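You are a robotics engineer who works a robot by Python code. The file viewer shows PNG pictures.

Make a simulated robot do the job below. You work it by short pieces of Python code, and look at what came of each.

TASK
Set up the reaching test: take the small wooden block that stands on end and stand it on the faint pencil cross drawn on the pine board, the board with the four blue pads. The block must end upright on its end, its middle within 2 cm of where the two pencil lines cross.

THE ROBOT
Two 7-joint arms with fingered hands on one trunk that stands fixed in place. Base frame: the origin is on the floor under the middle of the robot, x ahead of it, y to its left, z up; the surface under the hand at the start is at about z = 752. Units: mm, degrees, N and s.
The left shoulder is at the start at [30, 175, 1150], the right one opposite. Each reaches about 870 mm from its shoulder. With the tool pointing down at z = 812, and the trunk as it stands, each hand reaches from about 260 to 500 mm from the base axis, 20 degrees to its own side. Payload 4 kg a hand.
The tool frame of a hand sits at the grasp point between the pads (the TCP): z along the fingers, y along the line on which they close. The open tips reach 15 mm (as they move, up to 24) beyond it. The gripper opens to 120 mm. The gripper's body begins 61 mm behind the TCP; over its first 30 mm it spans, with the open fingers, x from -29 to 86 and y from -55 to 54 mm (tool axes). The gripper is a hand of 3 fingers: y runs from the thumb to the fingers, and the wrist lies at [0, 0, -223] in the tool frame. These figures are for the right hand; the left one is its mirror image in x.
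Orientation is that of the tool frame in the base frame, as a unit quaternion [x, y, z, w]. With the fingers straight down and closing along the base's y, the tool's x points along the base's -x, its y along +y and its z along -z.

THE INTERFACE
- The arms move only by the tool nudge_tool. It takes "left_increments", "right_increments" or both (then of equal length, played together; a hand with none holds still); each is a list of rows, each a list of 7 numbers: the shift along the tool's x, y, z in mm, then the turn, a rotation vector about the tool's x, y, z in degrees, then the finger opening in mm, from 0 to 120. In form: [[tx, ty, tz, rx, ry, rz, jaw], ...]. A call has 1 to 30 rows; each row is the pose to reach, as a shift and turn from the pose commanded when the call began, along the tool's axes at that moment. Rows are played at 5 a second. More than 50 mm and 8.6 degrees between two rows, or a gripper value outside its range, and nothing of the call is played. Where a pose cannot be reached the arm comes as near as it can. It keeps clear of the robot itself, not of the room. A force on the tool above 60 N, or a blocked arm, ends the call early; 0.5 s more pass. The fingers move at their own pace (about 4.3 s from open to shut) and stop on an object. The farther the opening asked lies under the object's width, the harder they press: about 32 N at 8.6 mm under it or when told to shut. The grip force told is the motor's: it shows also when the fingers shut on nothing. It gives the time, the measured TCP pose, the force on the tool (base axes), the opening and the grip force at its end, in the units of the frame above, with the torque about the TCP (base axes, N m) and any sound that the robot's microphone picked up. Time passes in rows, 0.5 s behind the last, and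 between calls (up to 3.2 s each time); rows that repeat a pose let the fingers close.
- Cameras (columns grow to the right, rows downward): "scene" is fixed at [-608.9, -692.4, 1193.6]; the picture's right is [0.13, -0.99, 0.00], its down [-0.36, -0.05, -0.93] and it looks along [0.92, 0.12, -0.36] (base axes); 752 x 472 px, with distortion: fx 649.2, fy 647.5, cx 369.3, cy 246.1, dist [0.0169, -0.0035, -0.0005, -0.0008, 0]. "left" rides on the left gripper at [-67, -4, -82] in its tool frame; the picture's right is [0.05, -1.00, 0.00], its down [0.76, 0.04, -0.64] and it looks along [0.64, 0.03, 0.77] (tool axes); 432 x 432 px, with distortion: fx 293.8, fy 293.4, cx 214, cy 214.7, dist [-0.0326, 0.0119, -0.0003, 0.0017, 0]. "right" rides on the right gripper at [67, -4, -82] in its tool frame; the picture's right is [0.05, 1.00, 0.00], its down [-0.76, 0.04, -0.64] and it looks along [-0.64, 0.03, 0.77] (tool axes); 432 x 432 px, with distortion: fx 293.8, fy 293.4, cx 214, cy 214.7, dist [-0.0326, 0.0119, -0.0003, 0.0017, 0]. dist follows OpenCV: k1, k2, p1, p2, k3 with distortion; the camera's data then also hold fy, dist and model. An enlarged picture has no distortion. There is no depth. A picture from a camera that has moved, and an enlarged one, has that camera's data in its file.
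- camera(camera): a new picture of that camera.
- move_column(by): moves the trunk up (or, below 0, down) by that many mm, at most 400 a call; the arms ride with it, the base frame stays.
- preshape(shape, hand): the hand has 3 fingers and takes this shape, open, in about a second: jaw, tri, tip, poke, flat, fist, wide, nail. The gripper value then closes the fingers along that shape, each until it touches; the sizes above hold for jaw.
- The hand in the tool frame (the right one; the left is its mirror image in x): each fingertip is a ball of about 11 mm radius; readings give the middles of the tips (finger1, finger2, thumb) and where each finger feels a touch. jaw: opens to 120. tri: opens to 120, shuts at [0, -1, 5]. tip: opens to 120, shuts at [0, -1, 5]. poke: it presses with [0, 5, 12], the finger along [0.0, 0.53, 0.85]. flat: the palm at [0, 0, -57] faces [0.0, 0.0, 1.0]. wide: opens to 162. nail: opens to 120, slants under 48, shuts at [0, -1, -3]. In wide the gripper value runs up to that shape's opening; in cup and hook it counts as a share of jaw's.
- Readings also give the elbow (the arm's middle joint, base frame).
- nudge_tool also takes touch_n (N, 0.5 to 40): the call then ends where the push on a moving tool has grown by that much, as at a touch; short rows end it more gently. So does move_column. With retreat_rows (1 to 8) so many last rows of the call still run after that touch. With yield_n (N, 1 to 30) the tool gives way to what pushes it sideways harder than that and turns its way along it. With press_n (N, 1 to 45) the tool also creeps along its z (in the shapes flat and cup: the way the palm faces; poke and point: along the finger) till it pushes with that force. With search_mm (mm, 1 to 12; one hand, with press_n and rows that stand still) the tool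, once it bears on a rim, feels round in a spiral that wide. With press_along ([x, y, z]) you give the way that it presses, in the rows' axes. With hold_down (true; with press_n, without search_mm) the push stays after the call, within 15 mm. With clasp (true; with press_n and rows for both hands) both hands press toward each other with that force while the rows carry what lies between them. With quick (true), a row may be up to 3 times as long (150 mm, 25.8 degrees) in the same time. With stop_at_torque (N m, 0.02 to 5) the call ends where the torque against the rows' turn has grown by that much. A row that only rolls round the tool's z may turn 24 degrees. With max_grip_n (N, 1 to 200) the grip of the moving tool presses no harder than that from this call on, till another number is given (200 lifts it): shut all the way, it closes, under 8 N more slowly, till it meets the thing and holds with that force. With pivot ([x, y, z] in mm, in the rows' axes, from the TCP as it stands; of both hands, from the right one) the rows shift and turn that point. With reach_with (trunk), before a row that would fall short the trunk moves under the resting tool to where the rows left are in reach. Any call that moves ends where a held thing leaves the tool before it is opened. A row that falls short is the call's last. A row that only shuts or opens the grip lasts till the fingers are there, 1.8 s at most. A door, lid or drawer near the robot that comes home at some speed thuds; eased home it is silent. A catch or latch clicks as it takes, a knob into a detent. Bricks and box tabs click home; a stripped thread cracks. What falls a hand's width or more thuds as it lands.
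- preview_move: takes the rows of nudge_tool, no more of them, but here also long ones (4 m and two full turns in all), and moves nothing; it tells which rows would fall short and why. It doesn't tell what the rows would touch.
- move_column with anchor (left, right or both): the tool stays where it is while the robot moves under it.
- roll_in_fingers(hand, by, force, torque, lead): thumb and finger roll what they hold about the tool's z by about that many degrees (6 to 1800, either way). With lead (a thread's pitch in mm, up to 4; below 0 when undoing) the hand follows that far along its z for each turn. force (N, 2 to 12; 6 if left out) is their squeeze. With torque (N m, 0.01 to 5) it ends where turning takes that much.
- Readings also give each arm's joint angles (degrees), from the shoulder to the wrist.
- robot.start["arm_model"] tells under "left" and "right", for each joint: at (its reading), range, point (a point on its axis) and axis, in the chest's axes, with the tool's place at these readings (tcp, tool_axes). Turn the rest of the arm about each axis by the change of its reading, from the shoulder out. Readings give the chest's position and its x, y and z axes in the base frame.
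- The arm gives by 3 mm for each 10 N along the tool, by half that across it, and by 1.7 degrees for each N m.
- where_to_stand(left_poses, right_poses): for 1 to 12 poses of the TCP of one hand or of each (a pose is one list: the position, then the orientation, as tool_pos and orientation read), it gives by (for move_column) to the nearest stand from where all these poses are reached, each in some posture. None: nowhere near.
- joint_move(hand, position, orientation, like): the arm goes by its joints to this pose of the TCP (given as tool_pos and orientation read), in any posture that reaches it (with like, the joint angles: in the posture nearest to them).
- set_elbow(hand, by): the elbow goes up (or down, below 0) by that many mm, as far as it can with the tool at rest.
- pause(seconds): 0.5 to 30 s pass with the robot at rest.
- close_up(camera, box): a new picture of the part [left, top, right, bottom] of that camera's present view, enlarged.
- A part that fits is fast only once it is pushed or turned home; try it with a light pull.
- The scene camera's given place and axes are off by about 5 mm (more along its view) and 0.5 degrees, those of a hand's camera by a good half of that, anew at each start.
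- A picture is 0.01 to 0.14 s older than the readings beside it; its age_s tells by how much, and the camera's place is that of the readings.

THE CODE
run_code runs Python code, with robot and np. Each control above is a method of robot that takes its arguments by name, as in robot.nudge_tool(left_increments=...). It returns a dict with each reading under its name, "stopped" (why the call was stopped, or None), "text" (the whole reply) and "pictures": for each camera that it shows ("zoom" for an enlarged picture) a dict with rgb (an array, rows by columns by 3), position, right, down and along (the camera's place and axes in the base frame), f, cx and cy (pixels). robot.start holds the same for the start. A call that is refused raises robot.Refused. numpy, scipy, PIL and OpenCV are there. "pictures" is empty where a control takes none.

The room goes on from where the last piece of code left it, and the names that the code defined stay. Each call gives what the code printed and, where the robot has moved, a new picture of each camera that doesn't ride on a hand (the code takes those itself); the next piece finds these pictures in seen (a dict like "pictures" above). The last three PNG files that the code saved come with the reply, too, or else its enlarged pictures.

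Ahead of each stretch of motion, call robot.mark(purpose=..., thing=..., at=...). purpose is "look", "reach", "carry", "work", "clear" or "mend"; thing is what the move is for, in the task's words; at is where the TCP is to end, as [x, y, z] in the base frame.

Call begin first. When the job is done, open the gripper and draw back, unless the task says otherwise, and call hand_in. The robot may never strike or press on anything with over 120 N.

Request:
begin()

```text
The code runs in /workdir/runs/start0.
t: 0.0
left_tool_pos: [525.9, -77.9, 1043.6]
left_orientation: [0.0, 1.0, 0.001, 0.0]
left_contact_force: [0.4, -0.8, 0.4]
left_moment: [-0.03, 0.02, 0.04]
left_opening: 120.1
left_gripper_force: 0.1
left_shape: jaw
left_fingertips: [[-14.6, 70.9, 5.1], [14.4, 70.4, 5.1], [-0.5, -71.3, 2.4]]
left_joint angles: [-33.5, 54.7, -7.7, 69.1, -12.3, 66.6, 124.4]
left_elbow: [277.3, 83.0, 1356.5]
right_tool_pos: [39.3, -562.2, 1018.2]
right_orientation: [0.0, 1.0, -0.001, 0.0]
right_contact_force: [-0.4, -0.5, 0.0]
right_moment: [0.0, -0.02, -0.03]
right_opening: 120.1
right_gripper_force: 0.1
right_shape: jaw
right_fingertips: [[15.2, 70.1, 5.2], [-14.1, 70.2, 5.3], [-0.3, -72.4, 3.2]]
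right_joint angles: [-12.1, -18.2, -88.2, 116.7, -30.6, 47.0, -151.4]
right_elbow: [-63.6, -335.7, 1425.0]
trunk travel left (down, up): [-211.0, 329.0]
chest position: [0.4, 0.1, 1149.0]
chest axes: [[1.0, 0.0003, -0.0002], [-0.0003, 1.0, 0.0001], [0.0002, -0.0001, 1.0]]
at 0 s; pictures: scene
```

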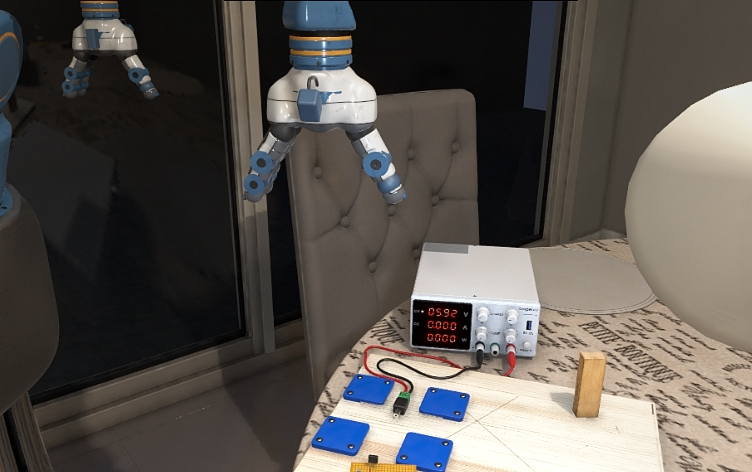

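```python
from PIL import Image
import cv2
print(robot.start.keys())
s=robot.start['pictures']['scene']
print({k:v for k,v in s.items() if k!='rgb'})
z1=robot.close_up(camera='scene',box=[400,330,680,472])
z2=robot.close_up(camera='scene',box=[540,340,640,430])
r=robot.camera(camera='right')
for n,z in (('z1',z1),('z2',z2)):
    p=z['pictures']['zoom']; print({k:v for k,v in p.items() if k!='rgb'},p['rgb'].shape)
    Image.fromarray(p['rgb']).save(n+'.png')
p=r['pictures']['right']; print({k:v for k,v in p.items() if k!='rgb'})
Image.fromarray(p['rgb']).resize((864,864)).save('r.png')
print(robot.start['arm_model'])
```

```text
dict_keys(['stopped', 'text', 't', 'left_tool_pos', 'left_orientation', 'left_contact_force', 'left_moment', 'left_opening', 'left_gripper_force', 'left_shape', 'left_fingertips', 'left_joint angles', 'left_elbow', 'right_tool_pos', 'right_orientation', 'right_contact_force', 'right_moment', 'right_opening', 'right_gripper_force', 'right_shape', 'right_fingertips', 'right_joint angles', 'right_elbow', 'trunk travel left (down, up)', 'chest position', 'chest axes', 'pictures', 'arm_model'])
{'position': array([-608.9, -692.4, 1193.6]), 'right': array([ 0.1292, -0.9916,  0.    ]), 'down': array([-0.3576, -0.0466, -0.9327]), 'along': array([ 0.9249,  0.1205, -0.3606]), 'f': 649.2, 'cx': 369.3, 'cy': 246.1, 'fy': 647.5, 'dist': array([ 0.0169, -0.0035, -0.0005, -0.0008,  0.    ]), 'model': 'radial', 'age_s': 0.027}
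{'position': array([-608.9, -692.4, 1193.6]), 'right': array([ 0.1292, -0.9916,  0.    ]), 'down': array([-0.3576, -0.0466, -0.9327]), 'along': array([ 0.9249,  0.1205, -0.3606]), 'f': 1748.6, 'cx': -82.9, 'cy': -181.9, 'age_s': 0.027} (472, 752, 3)
{'position': array([-608.9, -692.4, 1193.6]), 'right': array([ 0.1292, -0.9916,  0.    ]), 'down': array([-0.3576, -0.0466, -0.9327]), 'along': array([ 0.9249,  0.1205, -0.3606]), 'f': 3395.7, 'cx': -776.6, 'cy': -491.7, 'age_s': 0.027} (472, 752, 3)
{'position': array([ -29.3, -564.3, 1100.9]), 'right': array([-0.0535,  0.9985, -0.0023]), 'down': array([0.7647, 0.0424, 0.643 ]), 'along': array([ 0.6422,  0.0327, -0.7659]), 'f': 293.8, 'cx': 214.0, 'cy': 214.7, 'fy': 293.4, 'dist': array([-0.0326,  0.0119, -0.0003,  0.0017,  0.    ]), 'model': 'radial', 'age_s': 0.048}
{'left': {'at': [-33.49, 54.75, -7.69, 69.1, -12.29, 66.64, 124.41], 'range': [[-129.0, 129.0], [-84.0, 118.0], [-147.0, 147.0], [2.0, 147.0], [-164.0, 164.0], [-115.0, 115.0], [-172.0, 172.0]], 'point': [[29.8, 120.2, -150.1], [29.7, 175.1, 0.2], [97.7, 152.6, 69.8], [276.2, 83.2, 207.3], [366.5, 30.7, 200.6], [524.8, -77.7, 117.9], [524.8, -77.7, 47.9]], 'axis': [[-0.0002, 0.343, 0.9394], [0.5518, 0.7834, -0.2859], [-0.6809, 0.2253, -0.6969], [0.4824, 0.8539, -0.1953], [-0.7578, 0.5186, 0.3961], [0.5648, 0.8252, 0.0002], [-0.0005, 0.0001, 1.0]], 'slides': [False, False, False, False, False, False, False], 'tcp': [524.9, -77.7, -104.7], 'tool_axes': [[-1.0, -0.0003, -0.0005], [-0.0003, 1.0, -0.0001], [0.0005, -0.0001, -1.0]]}, 'right': {'at': [-12.06, -18.25, -88.25, 116.72, -30.62, 47.05, -151.42], 'range': [[-129.0, 129.0], [-84.0, 118.0], [-147.0, 147.0], [2.0, 147.0], [-164.0, 164.0], [-115.0, 115.0], [-172.0, 172.0]], 'point': [[29.8, -120.1, -150.1], [29.7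, -174.9, 0.2], [-0.9, -213.6, 87.0], [-63.7, -336.7, 278.0], [-35.3, -427.3, 233.8], [37.7, -561.8, 91.7], [37.7, -561.9, 21.7]], 'axis': [[0.0002, 0.3429, -0.9394], [-0.209, 0.9187, 0.3352], [-0.3064, -0.3871, 0.8697], [0.9219, 0.1071, 0.3725], [0.3498, -0.6439, -0.6805], [0.8783, 0.4781, -0.001], [-0.0002, -0.0016, -1.0]], 'slides': [False, False, False, False, False, False, False], 'tcp': [37.7, -562.2, -130.9], 'tool_axes': [[-1.0, 0.0004, 0.0002], [0.0004, 1.0, -0.0016], [-0.0002, -0.0016, -1.0]]}}
at 0 s; pictures: z1.png, z2.png, r.png
```

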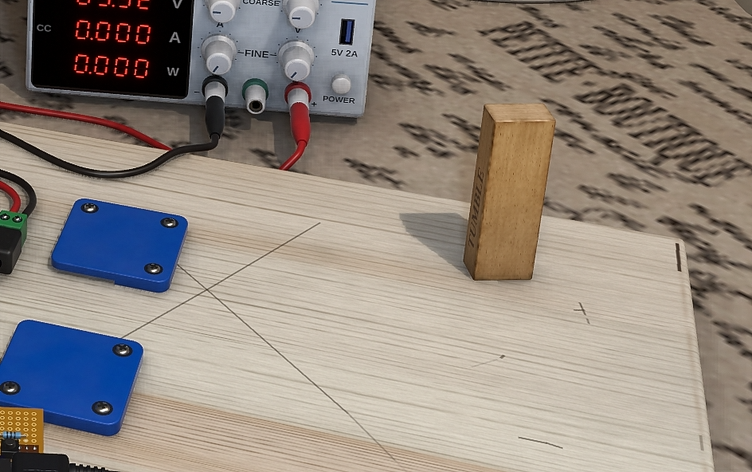

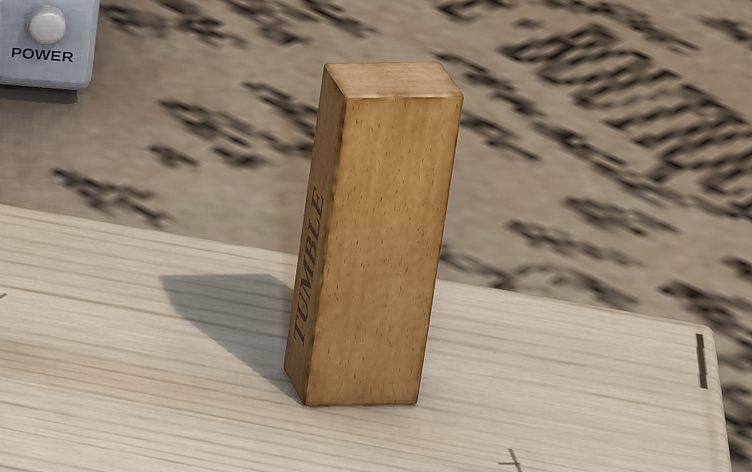

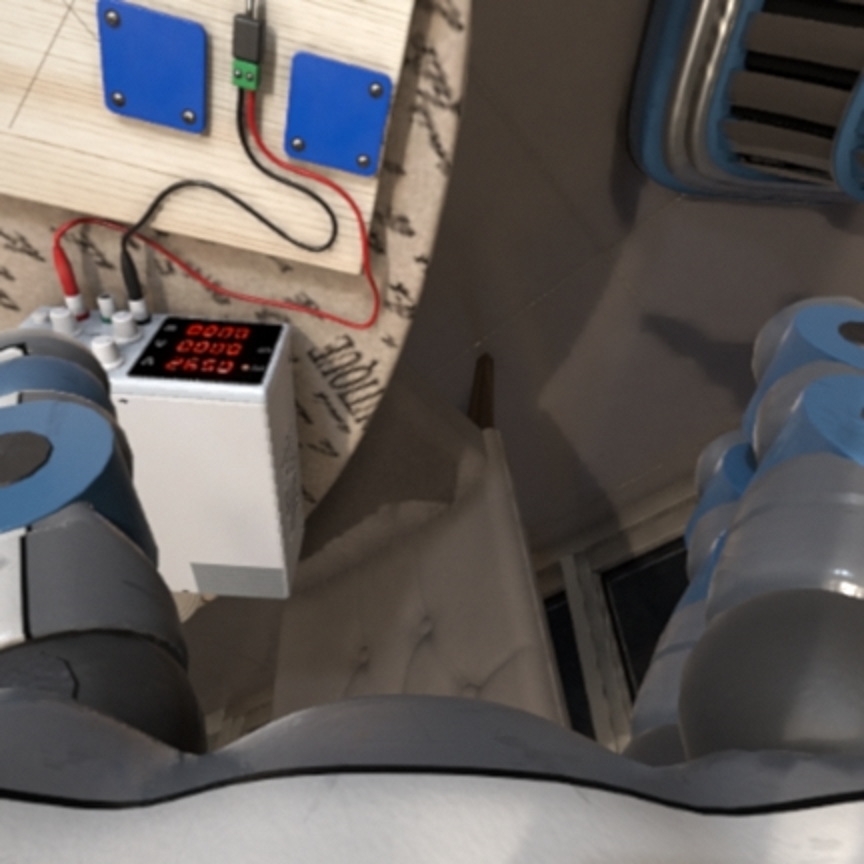

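```python
def ray(p,u,v):
    if 'dist' in p:
        K=np.array([[p['f'],0,p['cx']],[0,p.get('fy',p['f']),p['cy']],[0,0,1]])
        x,y=cv2.undistortPoints(np.array([[[u,v]]],float),K,np.array(p['dist']))[0,0]
    else:
        x=(u-p['cx'])/p['f'];y=(v-p['cy'])/p['f']
    d=x*np.array(p['right'])+y*np.array(p['down'])+np.array(p['along'])
    return np.array(p['position']),d/np.linalg.norm(d)
def onz(p,u,v,z):
    o,d=ray(p,u,v);return o+d*(z-o[2])/d[2]
def tri(rs):
    A=np.zeros((3,3));b=np.zeros(3)
    for o,d in rs:
        M=np.eye(3)-np.outer(d,d);A+=M;b+=M@o
    x=np.linalg.solve(A,b)
    return x,[np.linalg.norm(np.cross(x-o,d)) for o,d in rs]
def proj(p,X):
    d=np.array(X)-p['position']; x=d@p['right']/(d@p['along']); y=d@p['down']/(d@p['along'])
    if 'dist' in p:
        k1,k2,p1,p2,k3=p['dist'];r2=x*x+y*y;c=1+k1*r2+k2*r2*r2
        x,y=x*c+2*p1*x*y+p2*(r2+2*x*x),y*c+p1*(r2+2*y*y)+2*p2*x*y
    return np.array([p['cx']+p['f']*x,p['cy']+p.get('fy',p['f'])*y])
np.set_printoptions(precision=1,suppress=True)
Z1=z1['pictures']['zoom'];Z2=z2['pictures']['zoom'];R0=r['pictures']['right']
for a,b in [((90,208),(188,116)),((170,222),(118,99)),((153,268),(112,17)),((320,223),(10,128))]:
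    print(tri([ray(Z1,*a),ray(R0,b[0]/2-.25,b[1]/2-.25)]))
for z in (752,760,770):
    print(z,'cross',onz(Z1,207,290,z),'block',[onz(Z2,*q,z) for q in [(284,369),(305,405),(417,404)]])
l=robot.camera(camera='left')['pictures']['left']
Image.fromarray(l['rgb']).resize((864,864)).save('l.png')
z3=robot.close_up(camera='scene',box=[452,40,752,400])['pictures']['zoom']
Image.fromarray(z3['rgb']).save('z3.png')
z4=robot.close_up(camera='right',box=[0,0,120,120])['pictures']['zoom']
Image.fromarray(z4['rgb']).save('z4.png')
```

```text
(array([  46.1, -685.5,  761. ]), [np.float64(2.547778124045691), np.float64(2.547778124045797)])
(array([  39.3, -720. ,  761.6]), [np.float64(2.6587737909236644), np.float64(2.658773790923648)])
(array([   3.8, -712.8,  762.4]), [np.float64(2.591757094756033), np.float64(2.5917570947561637)])
(array([  57. , -785.4,  755.6]), [np.float64(3.15004552384007), np.float64(3.1500455238397977)])
752 cross [   4.  -733.1  752. ] block [array([  38. , -841.1,  752. ]), array([  25.3, -843.5,  752. ]), array([  28.8, -867.4,  752. ])]
760 cross [  -7.1 -732.4  760. ] block [array([  26.3, -838.4,  760. ]), array([  13.8, -840.8,  760. ]), array([  17.2, -864.2,  760. ])]
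770 cross [ -21.  -731.5  770. ] block [array([  11.7, -835. ,  770. ]), array([  -0.5, -837.3,  770. ]), array([   2.8, -860.2,  770. ])]
at 0 s; pictures: l.png, z3.png, z4.png
```

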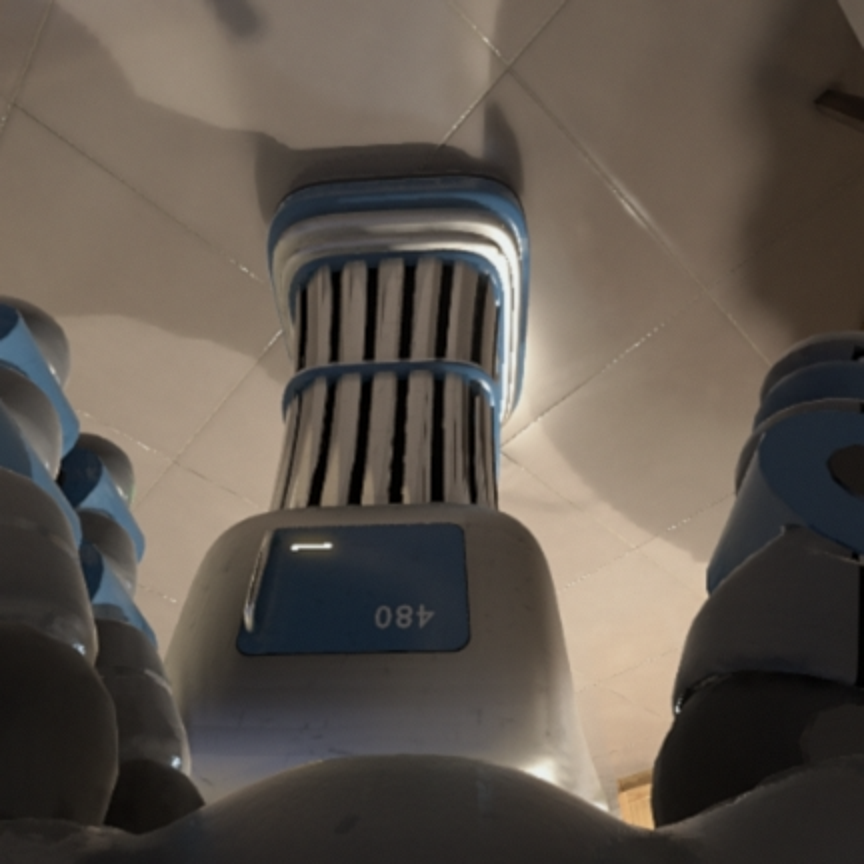

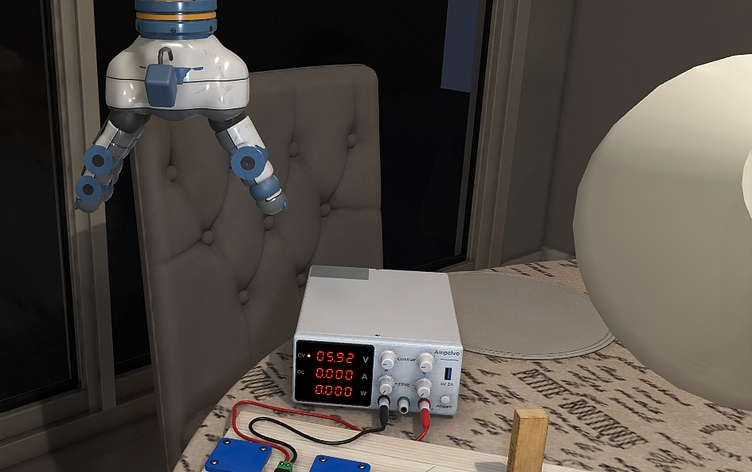

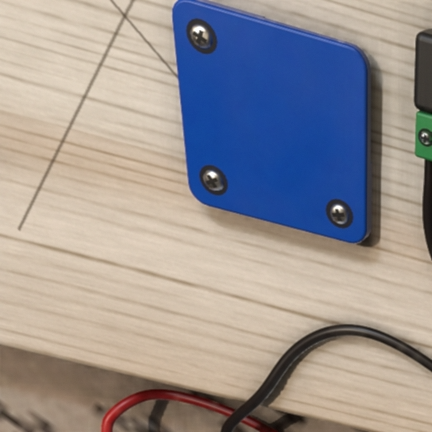

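```python
from scipy.optimize import least_squares
from scipy.spatial.transform import Rotation as Rot, Slerp
def corners(cx,cy,yaw,t,w,h,z0):
    R=Rot.from_euler('z',yaw,degrees=True).as_matrix()
    return {k:np.array([cx,cy,z0])+R@np.array([k[0]*t/2,k[1]*w/2,k[2]*h]) for k in [(a,b,c) for a in(-1,1) for b in(-1,1) for c in(0,1)]}
obs={(1,1,1):(325,64),(1,-1,1):(441,62),(-1,-1,1):(464,96),(-1,1,1):(345,97),(1,1,0):(284,369),(-1,1,0):(305,406),(-1,-1,0):(417,404)}
for z0 in (752,756):
    f=least_squares(lambda q:np.concatenate([proj(Z2,corners(*q,z0)[k])-v for k,v in obs.items()]),[30,-853,8,15,25,75]);print(z0,f.x,np.abs(f.fun).max())
def toolR(yaw,t):
    s_,c_=np.sin(np.radians(t)),np.cos(np.radians(t))
    M=np.array([[0,c_,-s_],[1,0,0],[0,-s_,-c_]]).T
    return Rot.from_euler('z',yaw,degrees=True)*Rot.from_matrix(M)
cmdP=np.array(robot.start['right_tool_pos']);cmdR=Rot.from_quat(robot.start['right_orientation'])
def rows(poses,P0=None,R0_=None):
    P0=cmdP if P0 is None else P0;R0_=cmdR if R0_ is None else R0_
    return [[*map(float,R0_.inv().apply(np.array(P)-P0)),*map(float,(R0_.inv()*R).as_rotvec(degrees=True)),float(j)] for P,R,j in poses]
def ease(n,a=.25):
    t=np.arange(1,n+1)/n;v=1/(1-a)
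    return np.where(t<a,v*t*t/(2*a),np.where(t>1-a,1-v*(1-t)**2/(2*a),v*(t-a/2)))
def seg(P0,Ra,j0,P1,Rb,j1,n):
    sl=Slerp([0,1],Rot.concatenate([Ra,Rb]))
    return [(np.array(P0)+(np.array(P1)-P0)*u,sl(min(u,1)),j0+(j1-j0)*u) for u in ease(n)]
G=np.array([32,-853,806.])
for t in (45,):
    RG=toolR(9,t);pre=G-RG.apply([0,0,85])
    path=seg(cmdP,cmdR,120,pre,RG,60,16)
    print(t,pre,RG.as_quat(),np.degrees((cmdR.inv()*RG).magnitude()))
    print(robot.preview_move(right_increments=rows(path+[(G,RG,60),(G+[0,0,30],RG,60),([2,-733,836],RG,60),([2,-733,806],RG,60),(np.array([2,-733,806])-RG.apply([0,0,120]),RG,60)]))['text'])
    for P in (pre,G):
        print([proj(s,P+RG.apply(q)) for q in [(-32,-60,15),(-32,60,15),(-32,-60,-109),(-50,0,-223)]])
```

```text
752 [  33.4 -854.3    8.9   13.3   24.5   76. ] 1.1954063971278401
756 [  27.6 -852.8    8.9   13.2   24.3   75.3] 1.1954065719609162
45 [  22.6 -793.6  866.1] [ 0.6  0.7 -0.2  0.3] 90.7003955793291
every row is in reach
right fingertips at the last pose, as now bent (base frame): [[55.0, -631.0, 877.0], [59.0, -652.0, 898.0], [-84.0, -662.0, 889.0]]
[array([592.8, 343.2]), array([556.2, 290.7]), array([509.9, 260.8]), array([432.1, 146.9])]
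[array([645. , 394.9]), array([601.6, 336.4]), array([567.7, 318.2]), array([490.7, 206.6])]
at 0 s; pictures: scene
```

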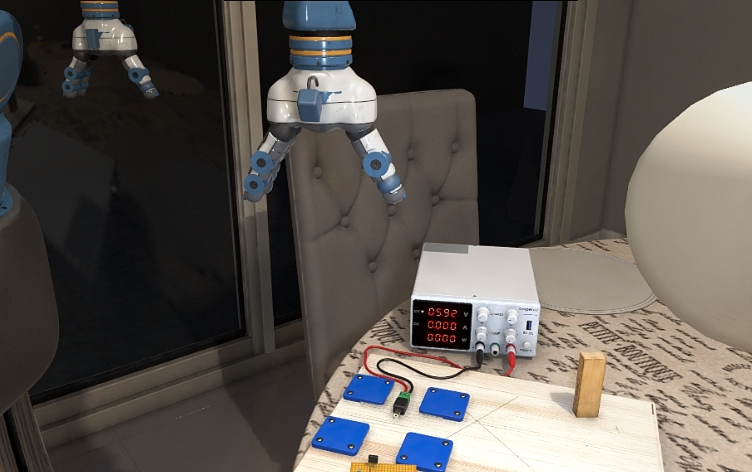

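```python
def go(path,**kw):
    global cmdP,cmdR,last
    last=robot.nudge_tool(right_increments=rows(path),**kw)
    if last['stopped'] is None: cmdP,cmdR=np.array(path[-1][0]),path[-1][1]
    else: cmdP,cmdR=np.array(last['right_tool_pos']),Rot.from_quat(last['right_orientation'])
    print('\n'.join(x for x in last['text'].split('\n') if not x.startswith('left')));print('stopped',last['stopped'])
    return last
for z in (750,752,755): print('cross by right camera',onz(z4,125,15,z))
robot.mark(purpose='reach',thing='small wooden block',at=[float(x) for x in pre])
go(path)
R1=robot.camera(camera='right')['pictures']['right']
Image.fromarray(R1['rgb']).resize((864,864)).save('r.png')
c=proj(R1,[32,-854,790]);print(c)
Z5=robot.close_up(camera='right',box=[int(c[0]-90),int(max(0,c[1]-90)),int(c[0]+90),int(max(0,c[1]-90))+180])['pictures']['zoom']
Image.fromarray(Z5['rgb']).resize((864,864),Image.BICUBIC).save('z5.png')
```

```text
cross by right camera [   2.9 -740.8  750. ]
cross by right camera [   2.7 -739.8  752. ]
cross by right camera [   2.4 -738.3  755. ]
t: 3.7
right_tool_pos: [20.7, -794.2, 866.0]
right_orientation: [0.6, 0.702, -0.25, 0.29]
right_contact_force: [-0.1, -0.3, -0.5]
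right_moment: [0.03, -0.03, -0.03]
right_opening: 58.7
right_gripper_force: 0.1
right_shape: jaw
right_fingertips: [[14.7, 39.8, 4.8], [-15.3, 40.2, 4.8], [0.8, -40.2, 3.3]]
right_joint angles: [-62.1, -44.3, -145.7, 96.3, 6.9, -18.9, -124.6]
right_elbow: [-73.1, -468.1, 1274.2]
right joints allow a turn about the tool's z of: [360.0, -50.0]
trunk travel left (down, up): [-211.0, 329.0]
chest position: [0.4, 0.2, 1149.1]
chest axes: [[1.0, 0.0003, -0.0003], [-0.0003, 1.0, 0.0], [0.0003, 0.0, 1.0]]
stopped None
[216.6  90. ]
at 4 s; pictures: scene, r.png, z5.png
```

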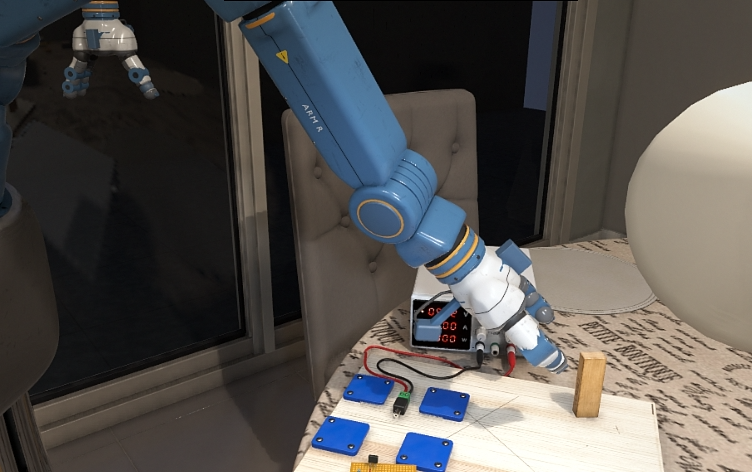

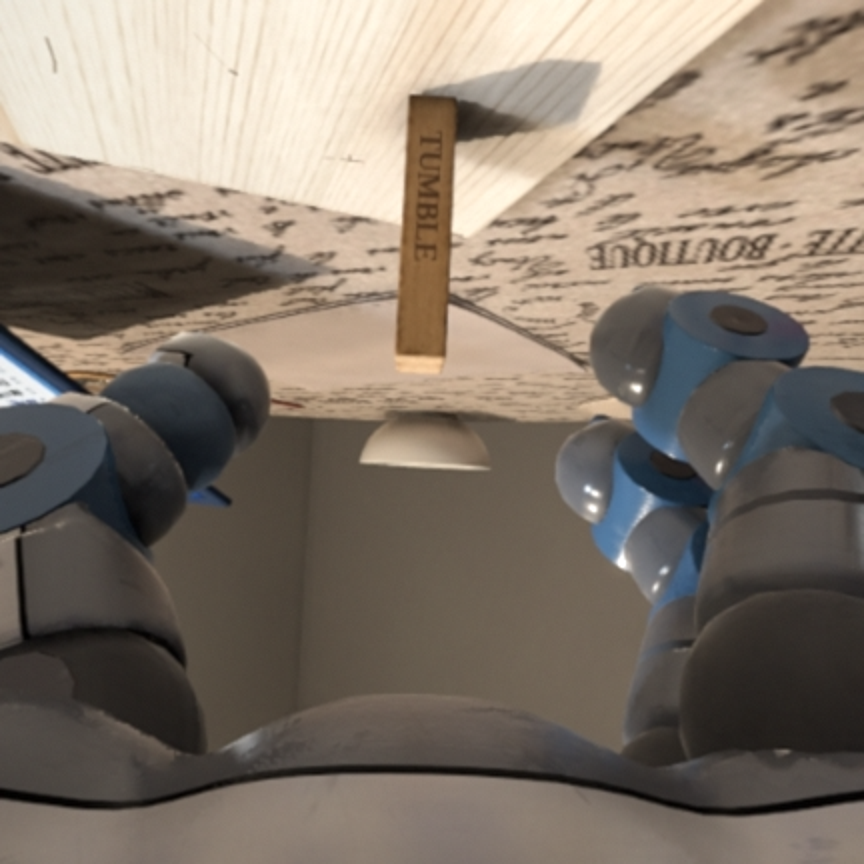

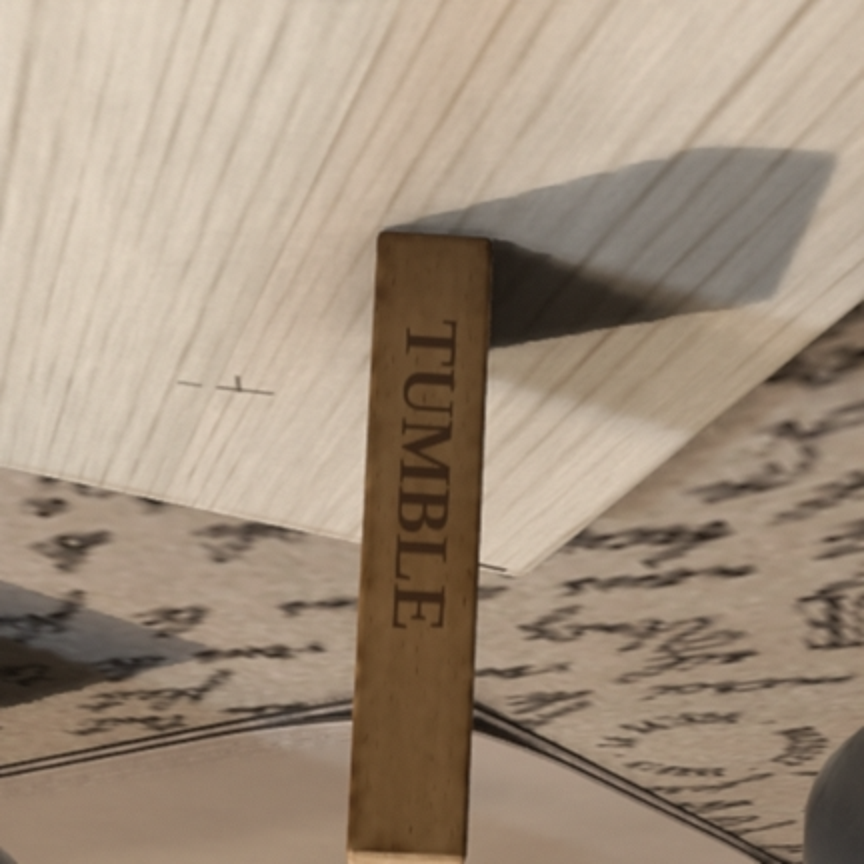

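```python
obs5={(-1,1,0):(378,231),(1,1,0):(491,237),(-1,1,1):(348,850),(1,1,1):(466,856)}
obsR={(-1,-1,1):(400,371),(1,-1,1):(441,373)}
def res(q,w=.35):
    C=corners(*q[:7]);off=q[7:10]
    return np.concatenate([proj(Z2,C[k]+off)-v for k,v in obs.items()]+[proj(Z5,C[k])-(np.array(v)/2-.25) for k,v in obs5.items()]+[proj(R1,C[k])-(np.array(v)/2-.25) for k,v in obsR.items()]+[off/7]
      +[(proj(Z1,[q[10]+off[0],q[11]+off[1],q[6]+off[2]])-(207,290))/3,(proj(z4,[q[10],q[11],q[6]])-(125,15))/8])
f=least_squares(res,[30,-853,8,15,25,75,753,0,0,0,2,-735]);print(f.x,np.abs(f.fun).max())
for k in obs5: print(k,tri([ray(Z2,*obs[k]),ray(Z5,*(np.array(obs5[k])/2-.25))]))
P=np.array(last['right_tool_pos']);Rm=Rot.from_quat(last['right_orientation'])
print([2*proj(R1,P+Rm.apply(t)) for t in last['right_fingertips']],R1['position'],P+Rm.apply([67,-4,-82]))
a=robot.close_up(camera='scene',box=[420,370,660,472]);print(a['text'])
Image.fromarray(a['pictures']['zoom']['rgb']).resize((1504,944),Image.BICUBIC).save('a.png')
b=robot.close_up(camera='scene',box=[500,290,640,390])['pictures']['zoom']
im=b['rgb'].copy()
for t in last['right_fingertips']:
    X=P+Rm.apply(t);u=proj(b,X);cv2.circle(im,tuple(int(round(x)) for x in u),int(11*b['f']/((X-b['position'])@b['along'])),(255,0,0),1)
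Image.fromarray(im).save('b.png')
```

```text
[  30.5 -854.6    9.    13.3   24.2   74.9  771.    -6.2    2.6  -12.7
    1.6 -734. ] 1.8093524239633012
(-1, 1, 0) (array([  19.8, -844.8,  762.8]), [np.float64(6.7812546098773625), np.float64(6.781254609877256)])
(1, 1, 0) (array([  33.3, -842.5,  762.6]), [np.float64(6.92689714982253), np.float64(6.926897149822451)])
(-1, 1, 1) (array([  18.3, -841.5,  839.9]), [np.float64(7.053493870415702), np.float64(7.053493870415605)])
(1, 1, 1) (array([  31.4, -839.5,  840. ]), [np.float64(7.130753024071284), np.float64(7.13075302407137)])
[array([652.7, 333.6]), array([611.8, 458.7]), array([204.8, 383.9])] [   1.8 -689.5  879.3] [   0.5 -690.7  876.5]
3.14 times; it has an f, cx and cy of its own
at 4 s; pictures: a.png, b.png
```

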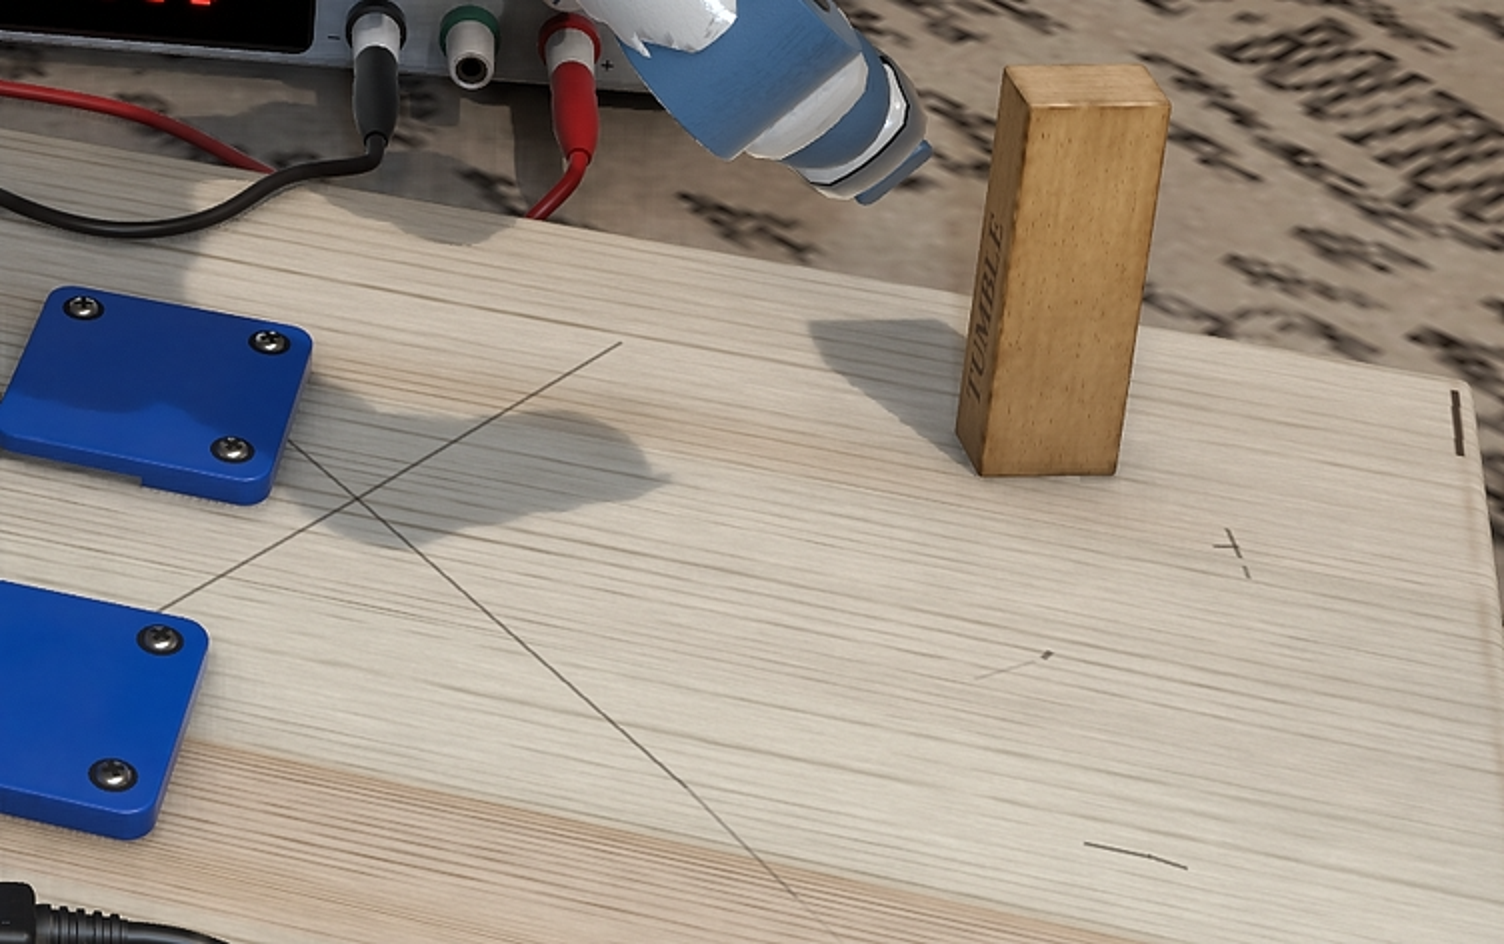

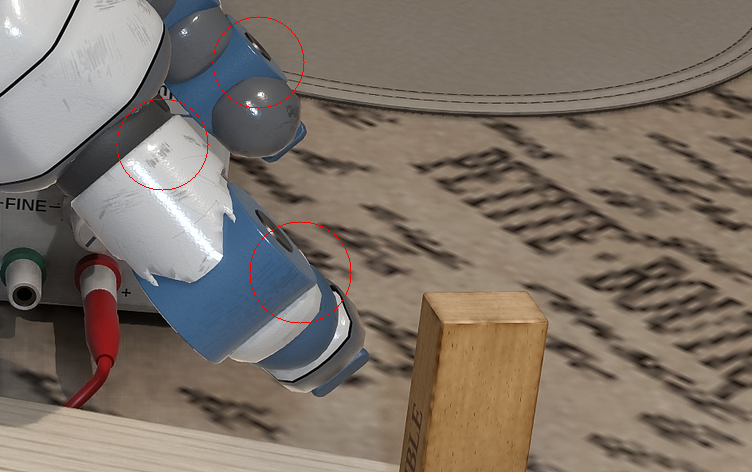

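```python
Z6=robot.close_up(camera='right',box=[250,130,390,270])['pictures']['zoom']
Z7=robot.close_up(camera='right',box=[30,130,170,270])['pictures']['zoom']
tips1=[np.array(t) for t in ([15,40,4.8],[-15,40,4.8],[0,-40.5,3.2])]
P1,Rm1=cmdP.copy(),cmdR
ims=[]
for Z in (Z6,Z7):
    Zc=dict(Z);Zc['position']=P1+Rm1.apply([67,-4,-82])
    im=np.array(Image.fromarray(Z['rgb']).resize((864,864),Image.BICUBIC))
    for t in tips1:
        X=P1+Rm1.apply(t);d=X-Zc['position'];D=np.linalg.norm(d);d/=D
        e1=np.cross(d,[0,0,1]);e1/=np.linalg.norm(e1);e2=np.cross(d,e1)
        for a_ in np.linspace(0,6.283,60):
            u=proj(Zc,X+11.07*(np.cos(a_)*e1+np.sin(a_)*e2))*2+.5
            cv2.circle(im,(int(u[0]),int(u[1])),1,(255,0,0),-1)
    ims.append(im)
Image.fromarray(np.hstack(ims)).save('t.png')
print(Z6['position'],Z7['position'],Z5['position'],R1['position'])
print(np.round(Rm1.inv().apply([R1['right'],R1['down'],R1['along']])*1000),np.round(Rot.from_quat(robot.start['right_orientation']).inv().apply([R0['right'],R0['down'],R0['along']])*1000))
```

```text
[   1.8 -689.5  879.3] [   1.8 -689.5  879.3] [   1.8 -689.5  879.3] [   1.8 -689.5  879.3]
[[  54.  999.    2.]
 [-764.   42. -644.]
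 [-643.   33.  765.]] [[  54.  999.    0.]
 [-765.   41. -643.]
 [-642.   34.  766.]]
at 4 s; pictures: t.png
```

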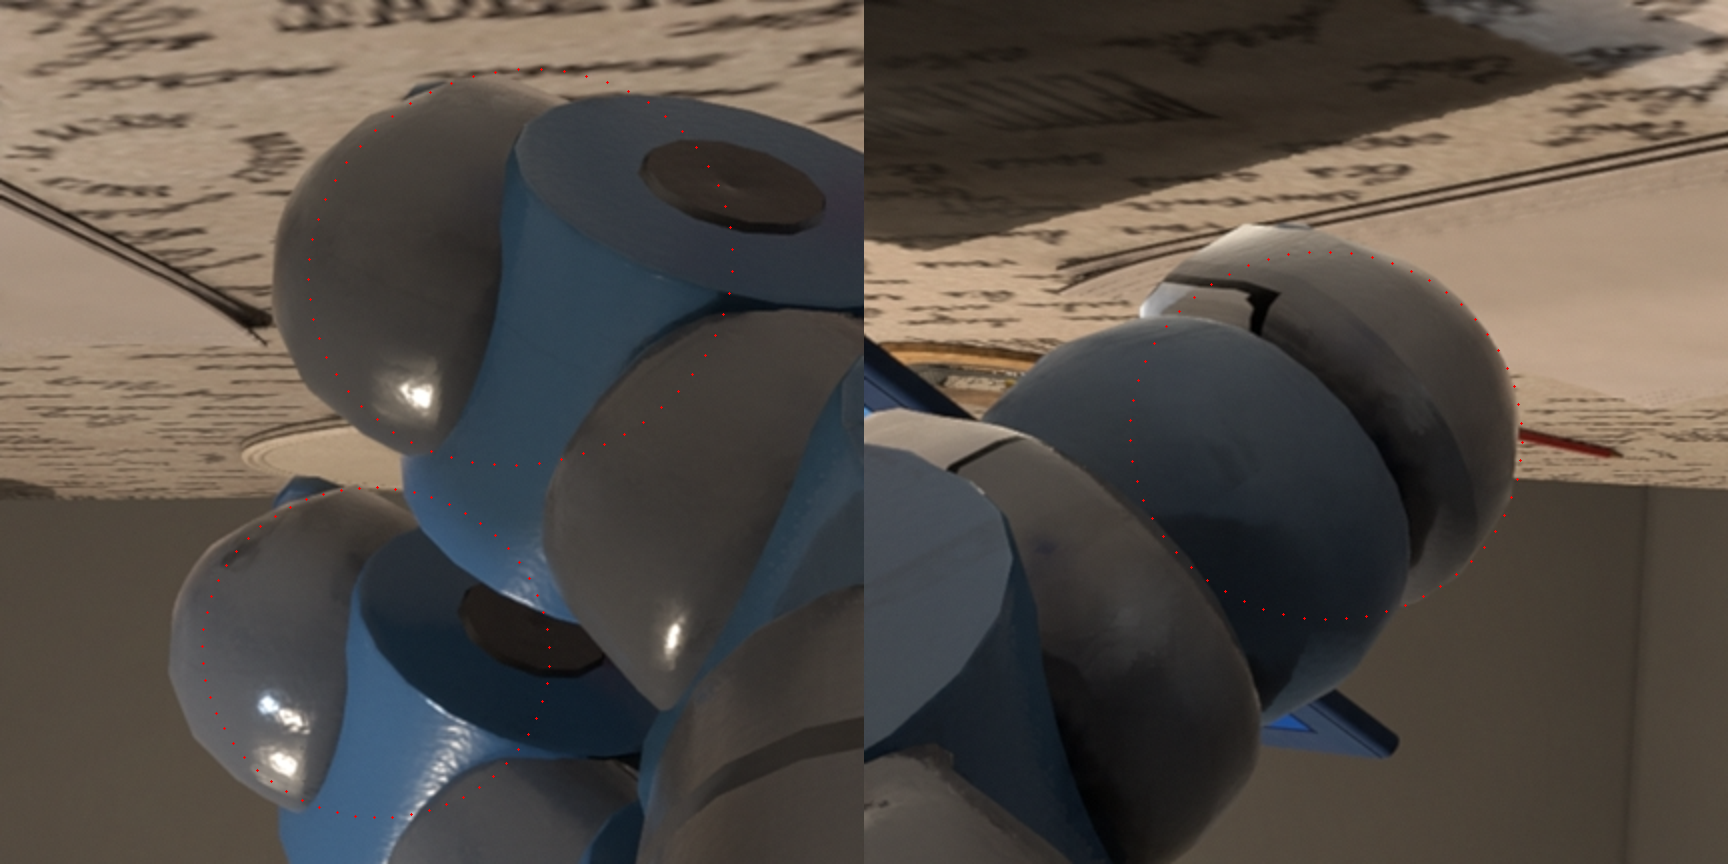

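```python
def withpos(p,pos): q=dict(p);q['position']=np.array(pos);return q
cp=P1+Rm1.apply([67,-2.8,-82]);Z5c=withpos(Z5,cp);R1c=withpos(R1,cp)
def sc(p,e):
    q=dict(p);Rr=Rot.from_rotvec(e[3:6],degrees=True);q['position']=p['position']+e[:3]
    for k in('right','down','along'):q[k]=Rr.apply(np.array(p[k]))
    return q
pairs=[((90,208),(338,213)),((170,222),(212,178)),((153,268),(201,35))]
def res(q):
    C=corners(*q[:7]);e=q[7:13];X=[q[13],q[14],q[6]];E=[q[15],q[16],q[6]];o=q[17:20];M=[q[20],q[21],q[6]]
    z4c=withpos(z4,z4['position']+o)
    out=[(proj(sc(Z2,e),C[k])-v)/2 for k,v in obs.items()]+[(proj(Z5c,C[k])-(np.array(v)/2-.25))/1.5 for k,v in obs5.items()]+[proj(R1c,C[k])-(np.array(v)/2-.25) for k,v in obsR.items()]
    out+=[e[:3]/6,e[3:]/.5,o/2.5,(proj(sc(Z1,e),X)-(207,290))/1.5,(proj(z4c,X)-(125,15))/2,(proj(sc(Z1,e),E)-(320,223))/1.5,(proj(z4c,E)-(20,228))/2]
    out+=[(proj(sc(b,e),P1+Rm1.apply(tips1[1]))-(256,117))/5,(proj(sc(Z1,e),M)-(583,310))/1.5,(proj(Z5c,M)-(120,195))/1.5]
    for i,(u,v) in enumerate(pairs):
        S=q[22+3*i:25+3*i];out+=[(proj(sc(Z1,e),S)-u)/1.5,(proj(z4c,S)-v)/2]
    return np.concatenate(out)
f=least_squares(res,[30,-853,8,15,25,75,770,0,0,0,0,0,0,2,-735,57,-785,0,0,0,0,-880,46,-685,777,39,-720,777,4,-712,777]);print(f.x,np.abs(f.fun).max())
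print(np.sqrt(np.diag(np.linalg.inv(f.jac.T@f.jac))))
Q=f.x;E=Q[7:13]
for nm,uv,z in [('connector',(401,404),780),('black cable arc',(385,360),775),('red arc',(368,349),775),('perfboard',(385,465),780),('psu br',(535,357),757),('psu bl',(410,347),757)]:
    print(nm,onz(sc(s,E),*uv,z))
print('green',tri([ray(sc(s,E),404,394),ray(R0,122,37)]),'plug',tri([ray(sc(s,E),480,364),ray(R0,63,122)]),'black loop',tri([ray(sc(s,E),378,365),ray(R0,167,115)]),'knob',tri([ray(sc(s,E),483,316),ray(R0,52,174)]))
A=a['pictures']['zoom']
print('pad corners',[onz(sc(A,E),u/2,v/2,Q[6]) for u,v in [(265,500),(310,365),(207,660),(150,835)]])
```

```text
[  31.7 -852.3    9.4   13.1   24.    73.8  770.2    7.2   -2.     1.7
   -0.1   -0.6    0.1    1.9 -733.6   55.9 -782.6    0.7   -1.9    1.8
    9.5 -881.2   45.1 -684.9  776.3   38.  -718.5  776.9    4.6 -711.8
  776.6] 1.1998933887458683
[0.3 1.2 0.7 0.3 0.4 0.6 0.8 4.7 3.8 3.9 0.2 0.3 0.3 1.1 0.9 1.1 1.  1.1
 1.2 2.  0.4 1.5 1.3 0.9 1.3 1.2 0.9 1.2 1.1 0.9 1.2]
connector [   7.8 -650.3  780. ]
black cable arc [ 107.6 -621.7  775. ]
red arc [ 132.1 -596.8  775. ]
perfboard [ -94.9 -643.8  780. ]
psu br [ 173. -814.  757.]
psu bl [ 176.8 -648.4  757. ]
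green (array([  23.2, -651.1,  782.4]), [np.float64(1.3206803610585025), np.float64(1.3206803610585987)]) plug (array([ 116.6, -737.4,  771.7]), [np.float64(2.9165681740782863), np.float64(2.916568174078141)]) black loop (array([ 101.8, -612.8,  770.3]), [np.float64(0.7296265130374362), np.float64(0.7296265130373345)]) knob (array([ 157.9, -740.8,  818.9]), [np.float64(1.3005109848312852), np.float64(1.3005109848308758)])
pad corners [array([  -0.5, -717.8,  770.2]), array([  41.7, -726. ,  770.2]), array([ -45.4, -708.4,  770.2]), array([ -88.7, -700.3,  770.2])]
at 4 s; pictures: none, as the robot has not moved
```

```python
B0=np.array([Q[0],Q[1],Q[6]]);RG=toolR(9.3,45)
hdir=Rot.from_euler('z',9.3,degrees=True).apply([0,-1,0]);ydir=RG.apply([0,1,0])
G=B0+[0,0,56]-4.5*hdir+0.8*ydir;print(G)
robot.mark(purpose='reach',thing='small wooden block',at=[float(x) for x in G])
go(seg(cmdP,cmdR,60,G,RG,30,8))
R2=robot.camera(camera='right')['pictures']['right']
Image.fromarray(R2['rgb']).resize((864,864)).save('r.png')
b2=robot.close_up(camera='scene',box=[500,310,660,430])['pictures']['zoom']
Image.fromarray(b2['rgb']).save('b.png')
R2c=withpos(R2,cmdP+cmdR.apply([67,-2.8,-82]))
print({k:2*proj(R2c,v) for k,v in corners(*Q[:7]).items()})
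```

```text
[  31.7 -847.7  826.2]
t: 5.8
right_tool_pos: [30.7, -848.5, 825.4]
right_orientation: [0.597, 0.705, -0.248, 0.292]
right_contact_force: [0.1, 0.1, -0.3]
right_moment: [-0.04, -0.03, -0.03]
right_opening: 29.5
right_gripper_force: 0.0
right_shape: jaw
right_fingertips: [[15.2, 24.4, 4.9], [-15.5, 25.2, 3.9], [0.1, -24.5, 2.4]]
right_joint angles: [-68.6, -55.0, -147.8, 77.6, 16.4, -12.1, -136.7]
right_elbow: [-58.1, -491.0, 1208.0]
right joints allow a turn about the tool's z of: [360.0, -30.0]
trunk travel left (down, up): [-211.0, 329.0]
chest position: [0.3, 0.1, 1148.6]
chest axes: [[1.0, 0.0002, -0.0002], [-0.0002, 1.0, 0.0001], [0.0002, -0.0001, 1.0]]
stopped None
{(-1, -1, 0): array([397.1, 171.1]), (-1, -1, 1): array([380.9, 513.2]), (-1, 1, 0): array([395.3, 100.8]), (-1, 1, 1): array([374.9, 521.5]), (1, -1, 0): array([457.3, 174.4]), (1, -1, 1): array([444.7, 515.6]), (1, 1, 0): array([469.2, 105.2]), (1, 1, 1): array([454.4, 524.5])}
at 6 s; pictures: scene, r.png, b.png
```

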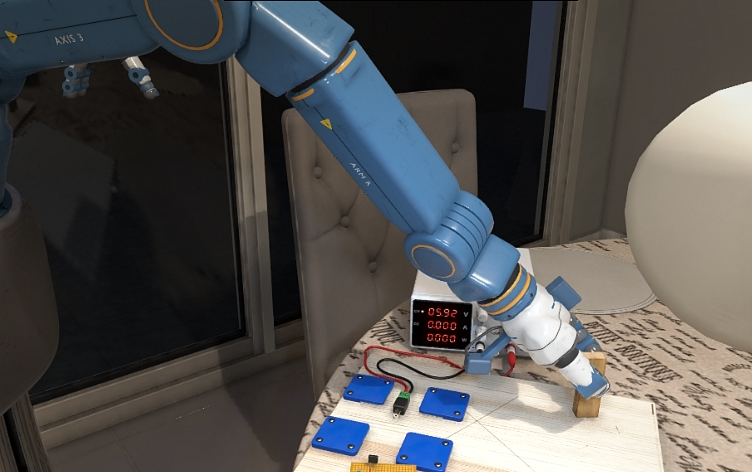

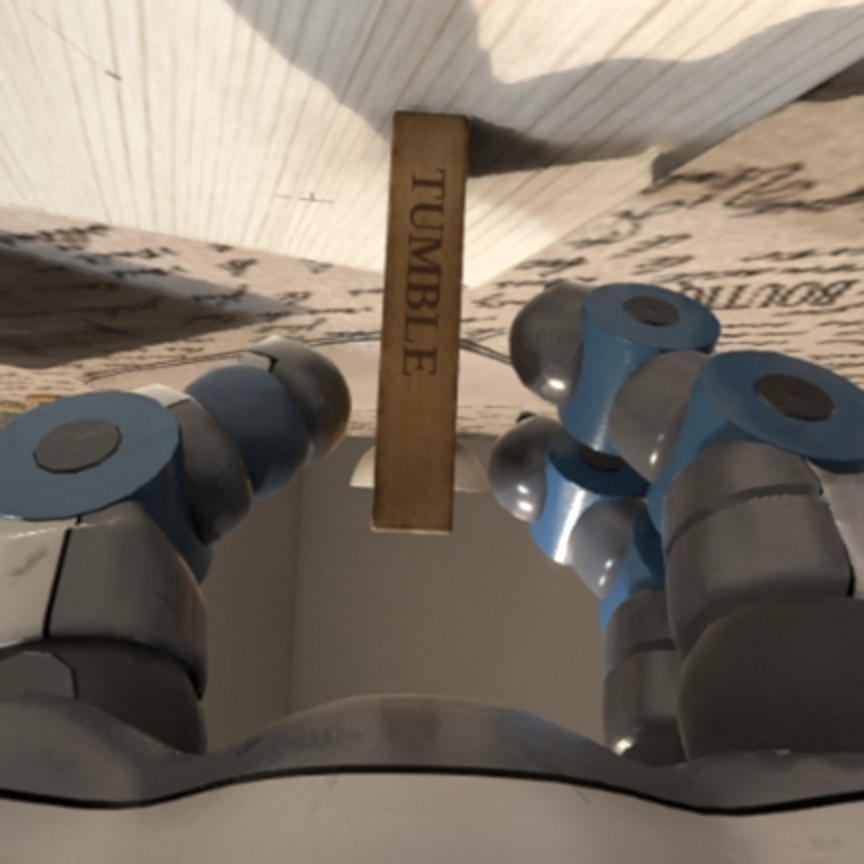

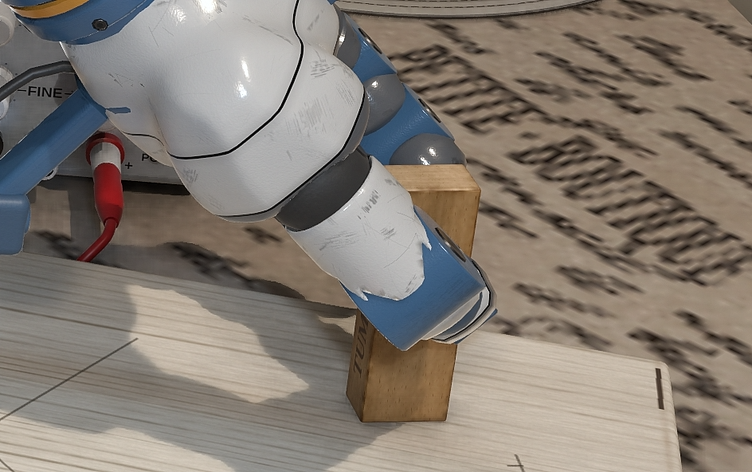

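```python
go([(G,RG,0)],max_grip_n=10)
R3=robot.camera(camera='right')['pictures']['right']
Image.fromarray(R3['rgb']).resize((864,864)).save('r.png')
b3=robot.close_up(camera='scene',box=[500,310,660,430])['pictures']['zoom']
Image.fromarray(b3['rgb']).save('b.png')
```

```text
t: 7.5
right_tool_pos: [30.6, -848.4, 825.3]
right_orientation: [0.597, 0.705, -0.248, 0.292]
right_contact_force: [0.8, 1.2, -0.2]
right_mean force: [-0.04, 0.01, 0.25]
right_moment: [0.0, 0.0, 0.0]
right_opening: 8.3
right_gripper_force: 10.4
right_shape: jaw
right_fingertips: [[15.2, 15.6, 6.0], [-14.8, 15.9, 5.4], [0.4, -16.1, 2.7]]
right_touch: [[14.9, 7.4, 4.4], [-15.4, 6.9, 4.5], [0.1, -7.5, 2.9]]
right_joint angles: [-68.6, -55.0, -147.8, 77.6, 16.4, -12.2, -136.7]
right_elbow: [-58.1, -491.0, 1208.0]
right joints allow a turn about the tool's z of: [360.0, -30.0]
trunk travel left (down, up): [-211.0, 329.0]
chest position: [0.4, 0.1, 1148.6]
chest axes: [[1.0, 0.0002, -0.0002], [-0.0002, 1.0, 0.0001], [0.0002, -0.0001, 1.0]]
stopped None
at 8 s; pictures: scene, r.png, b.png
```

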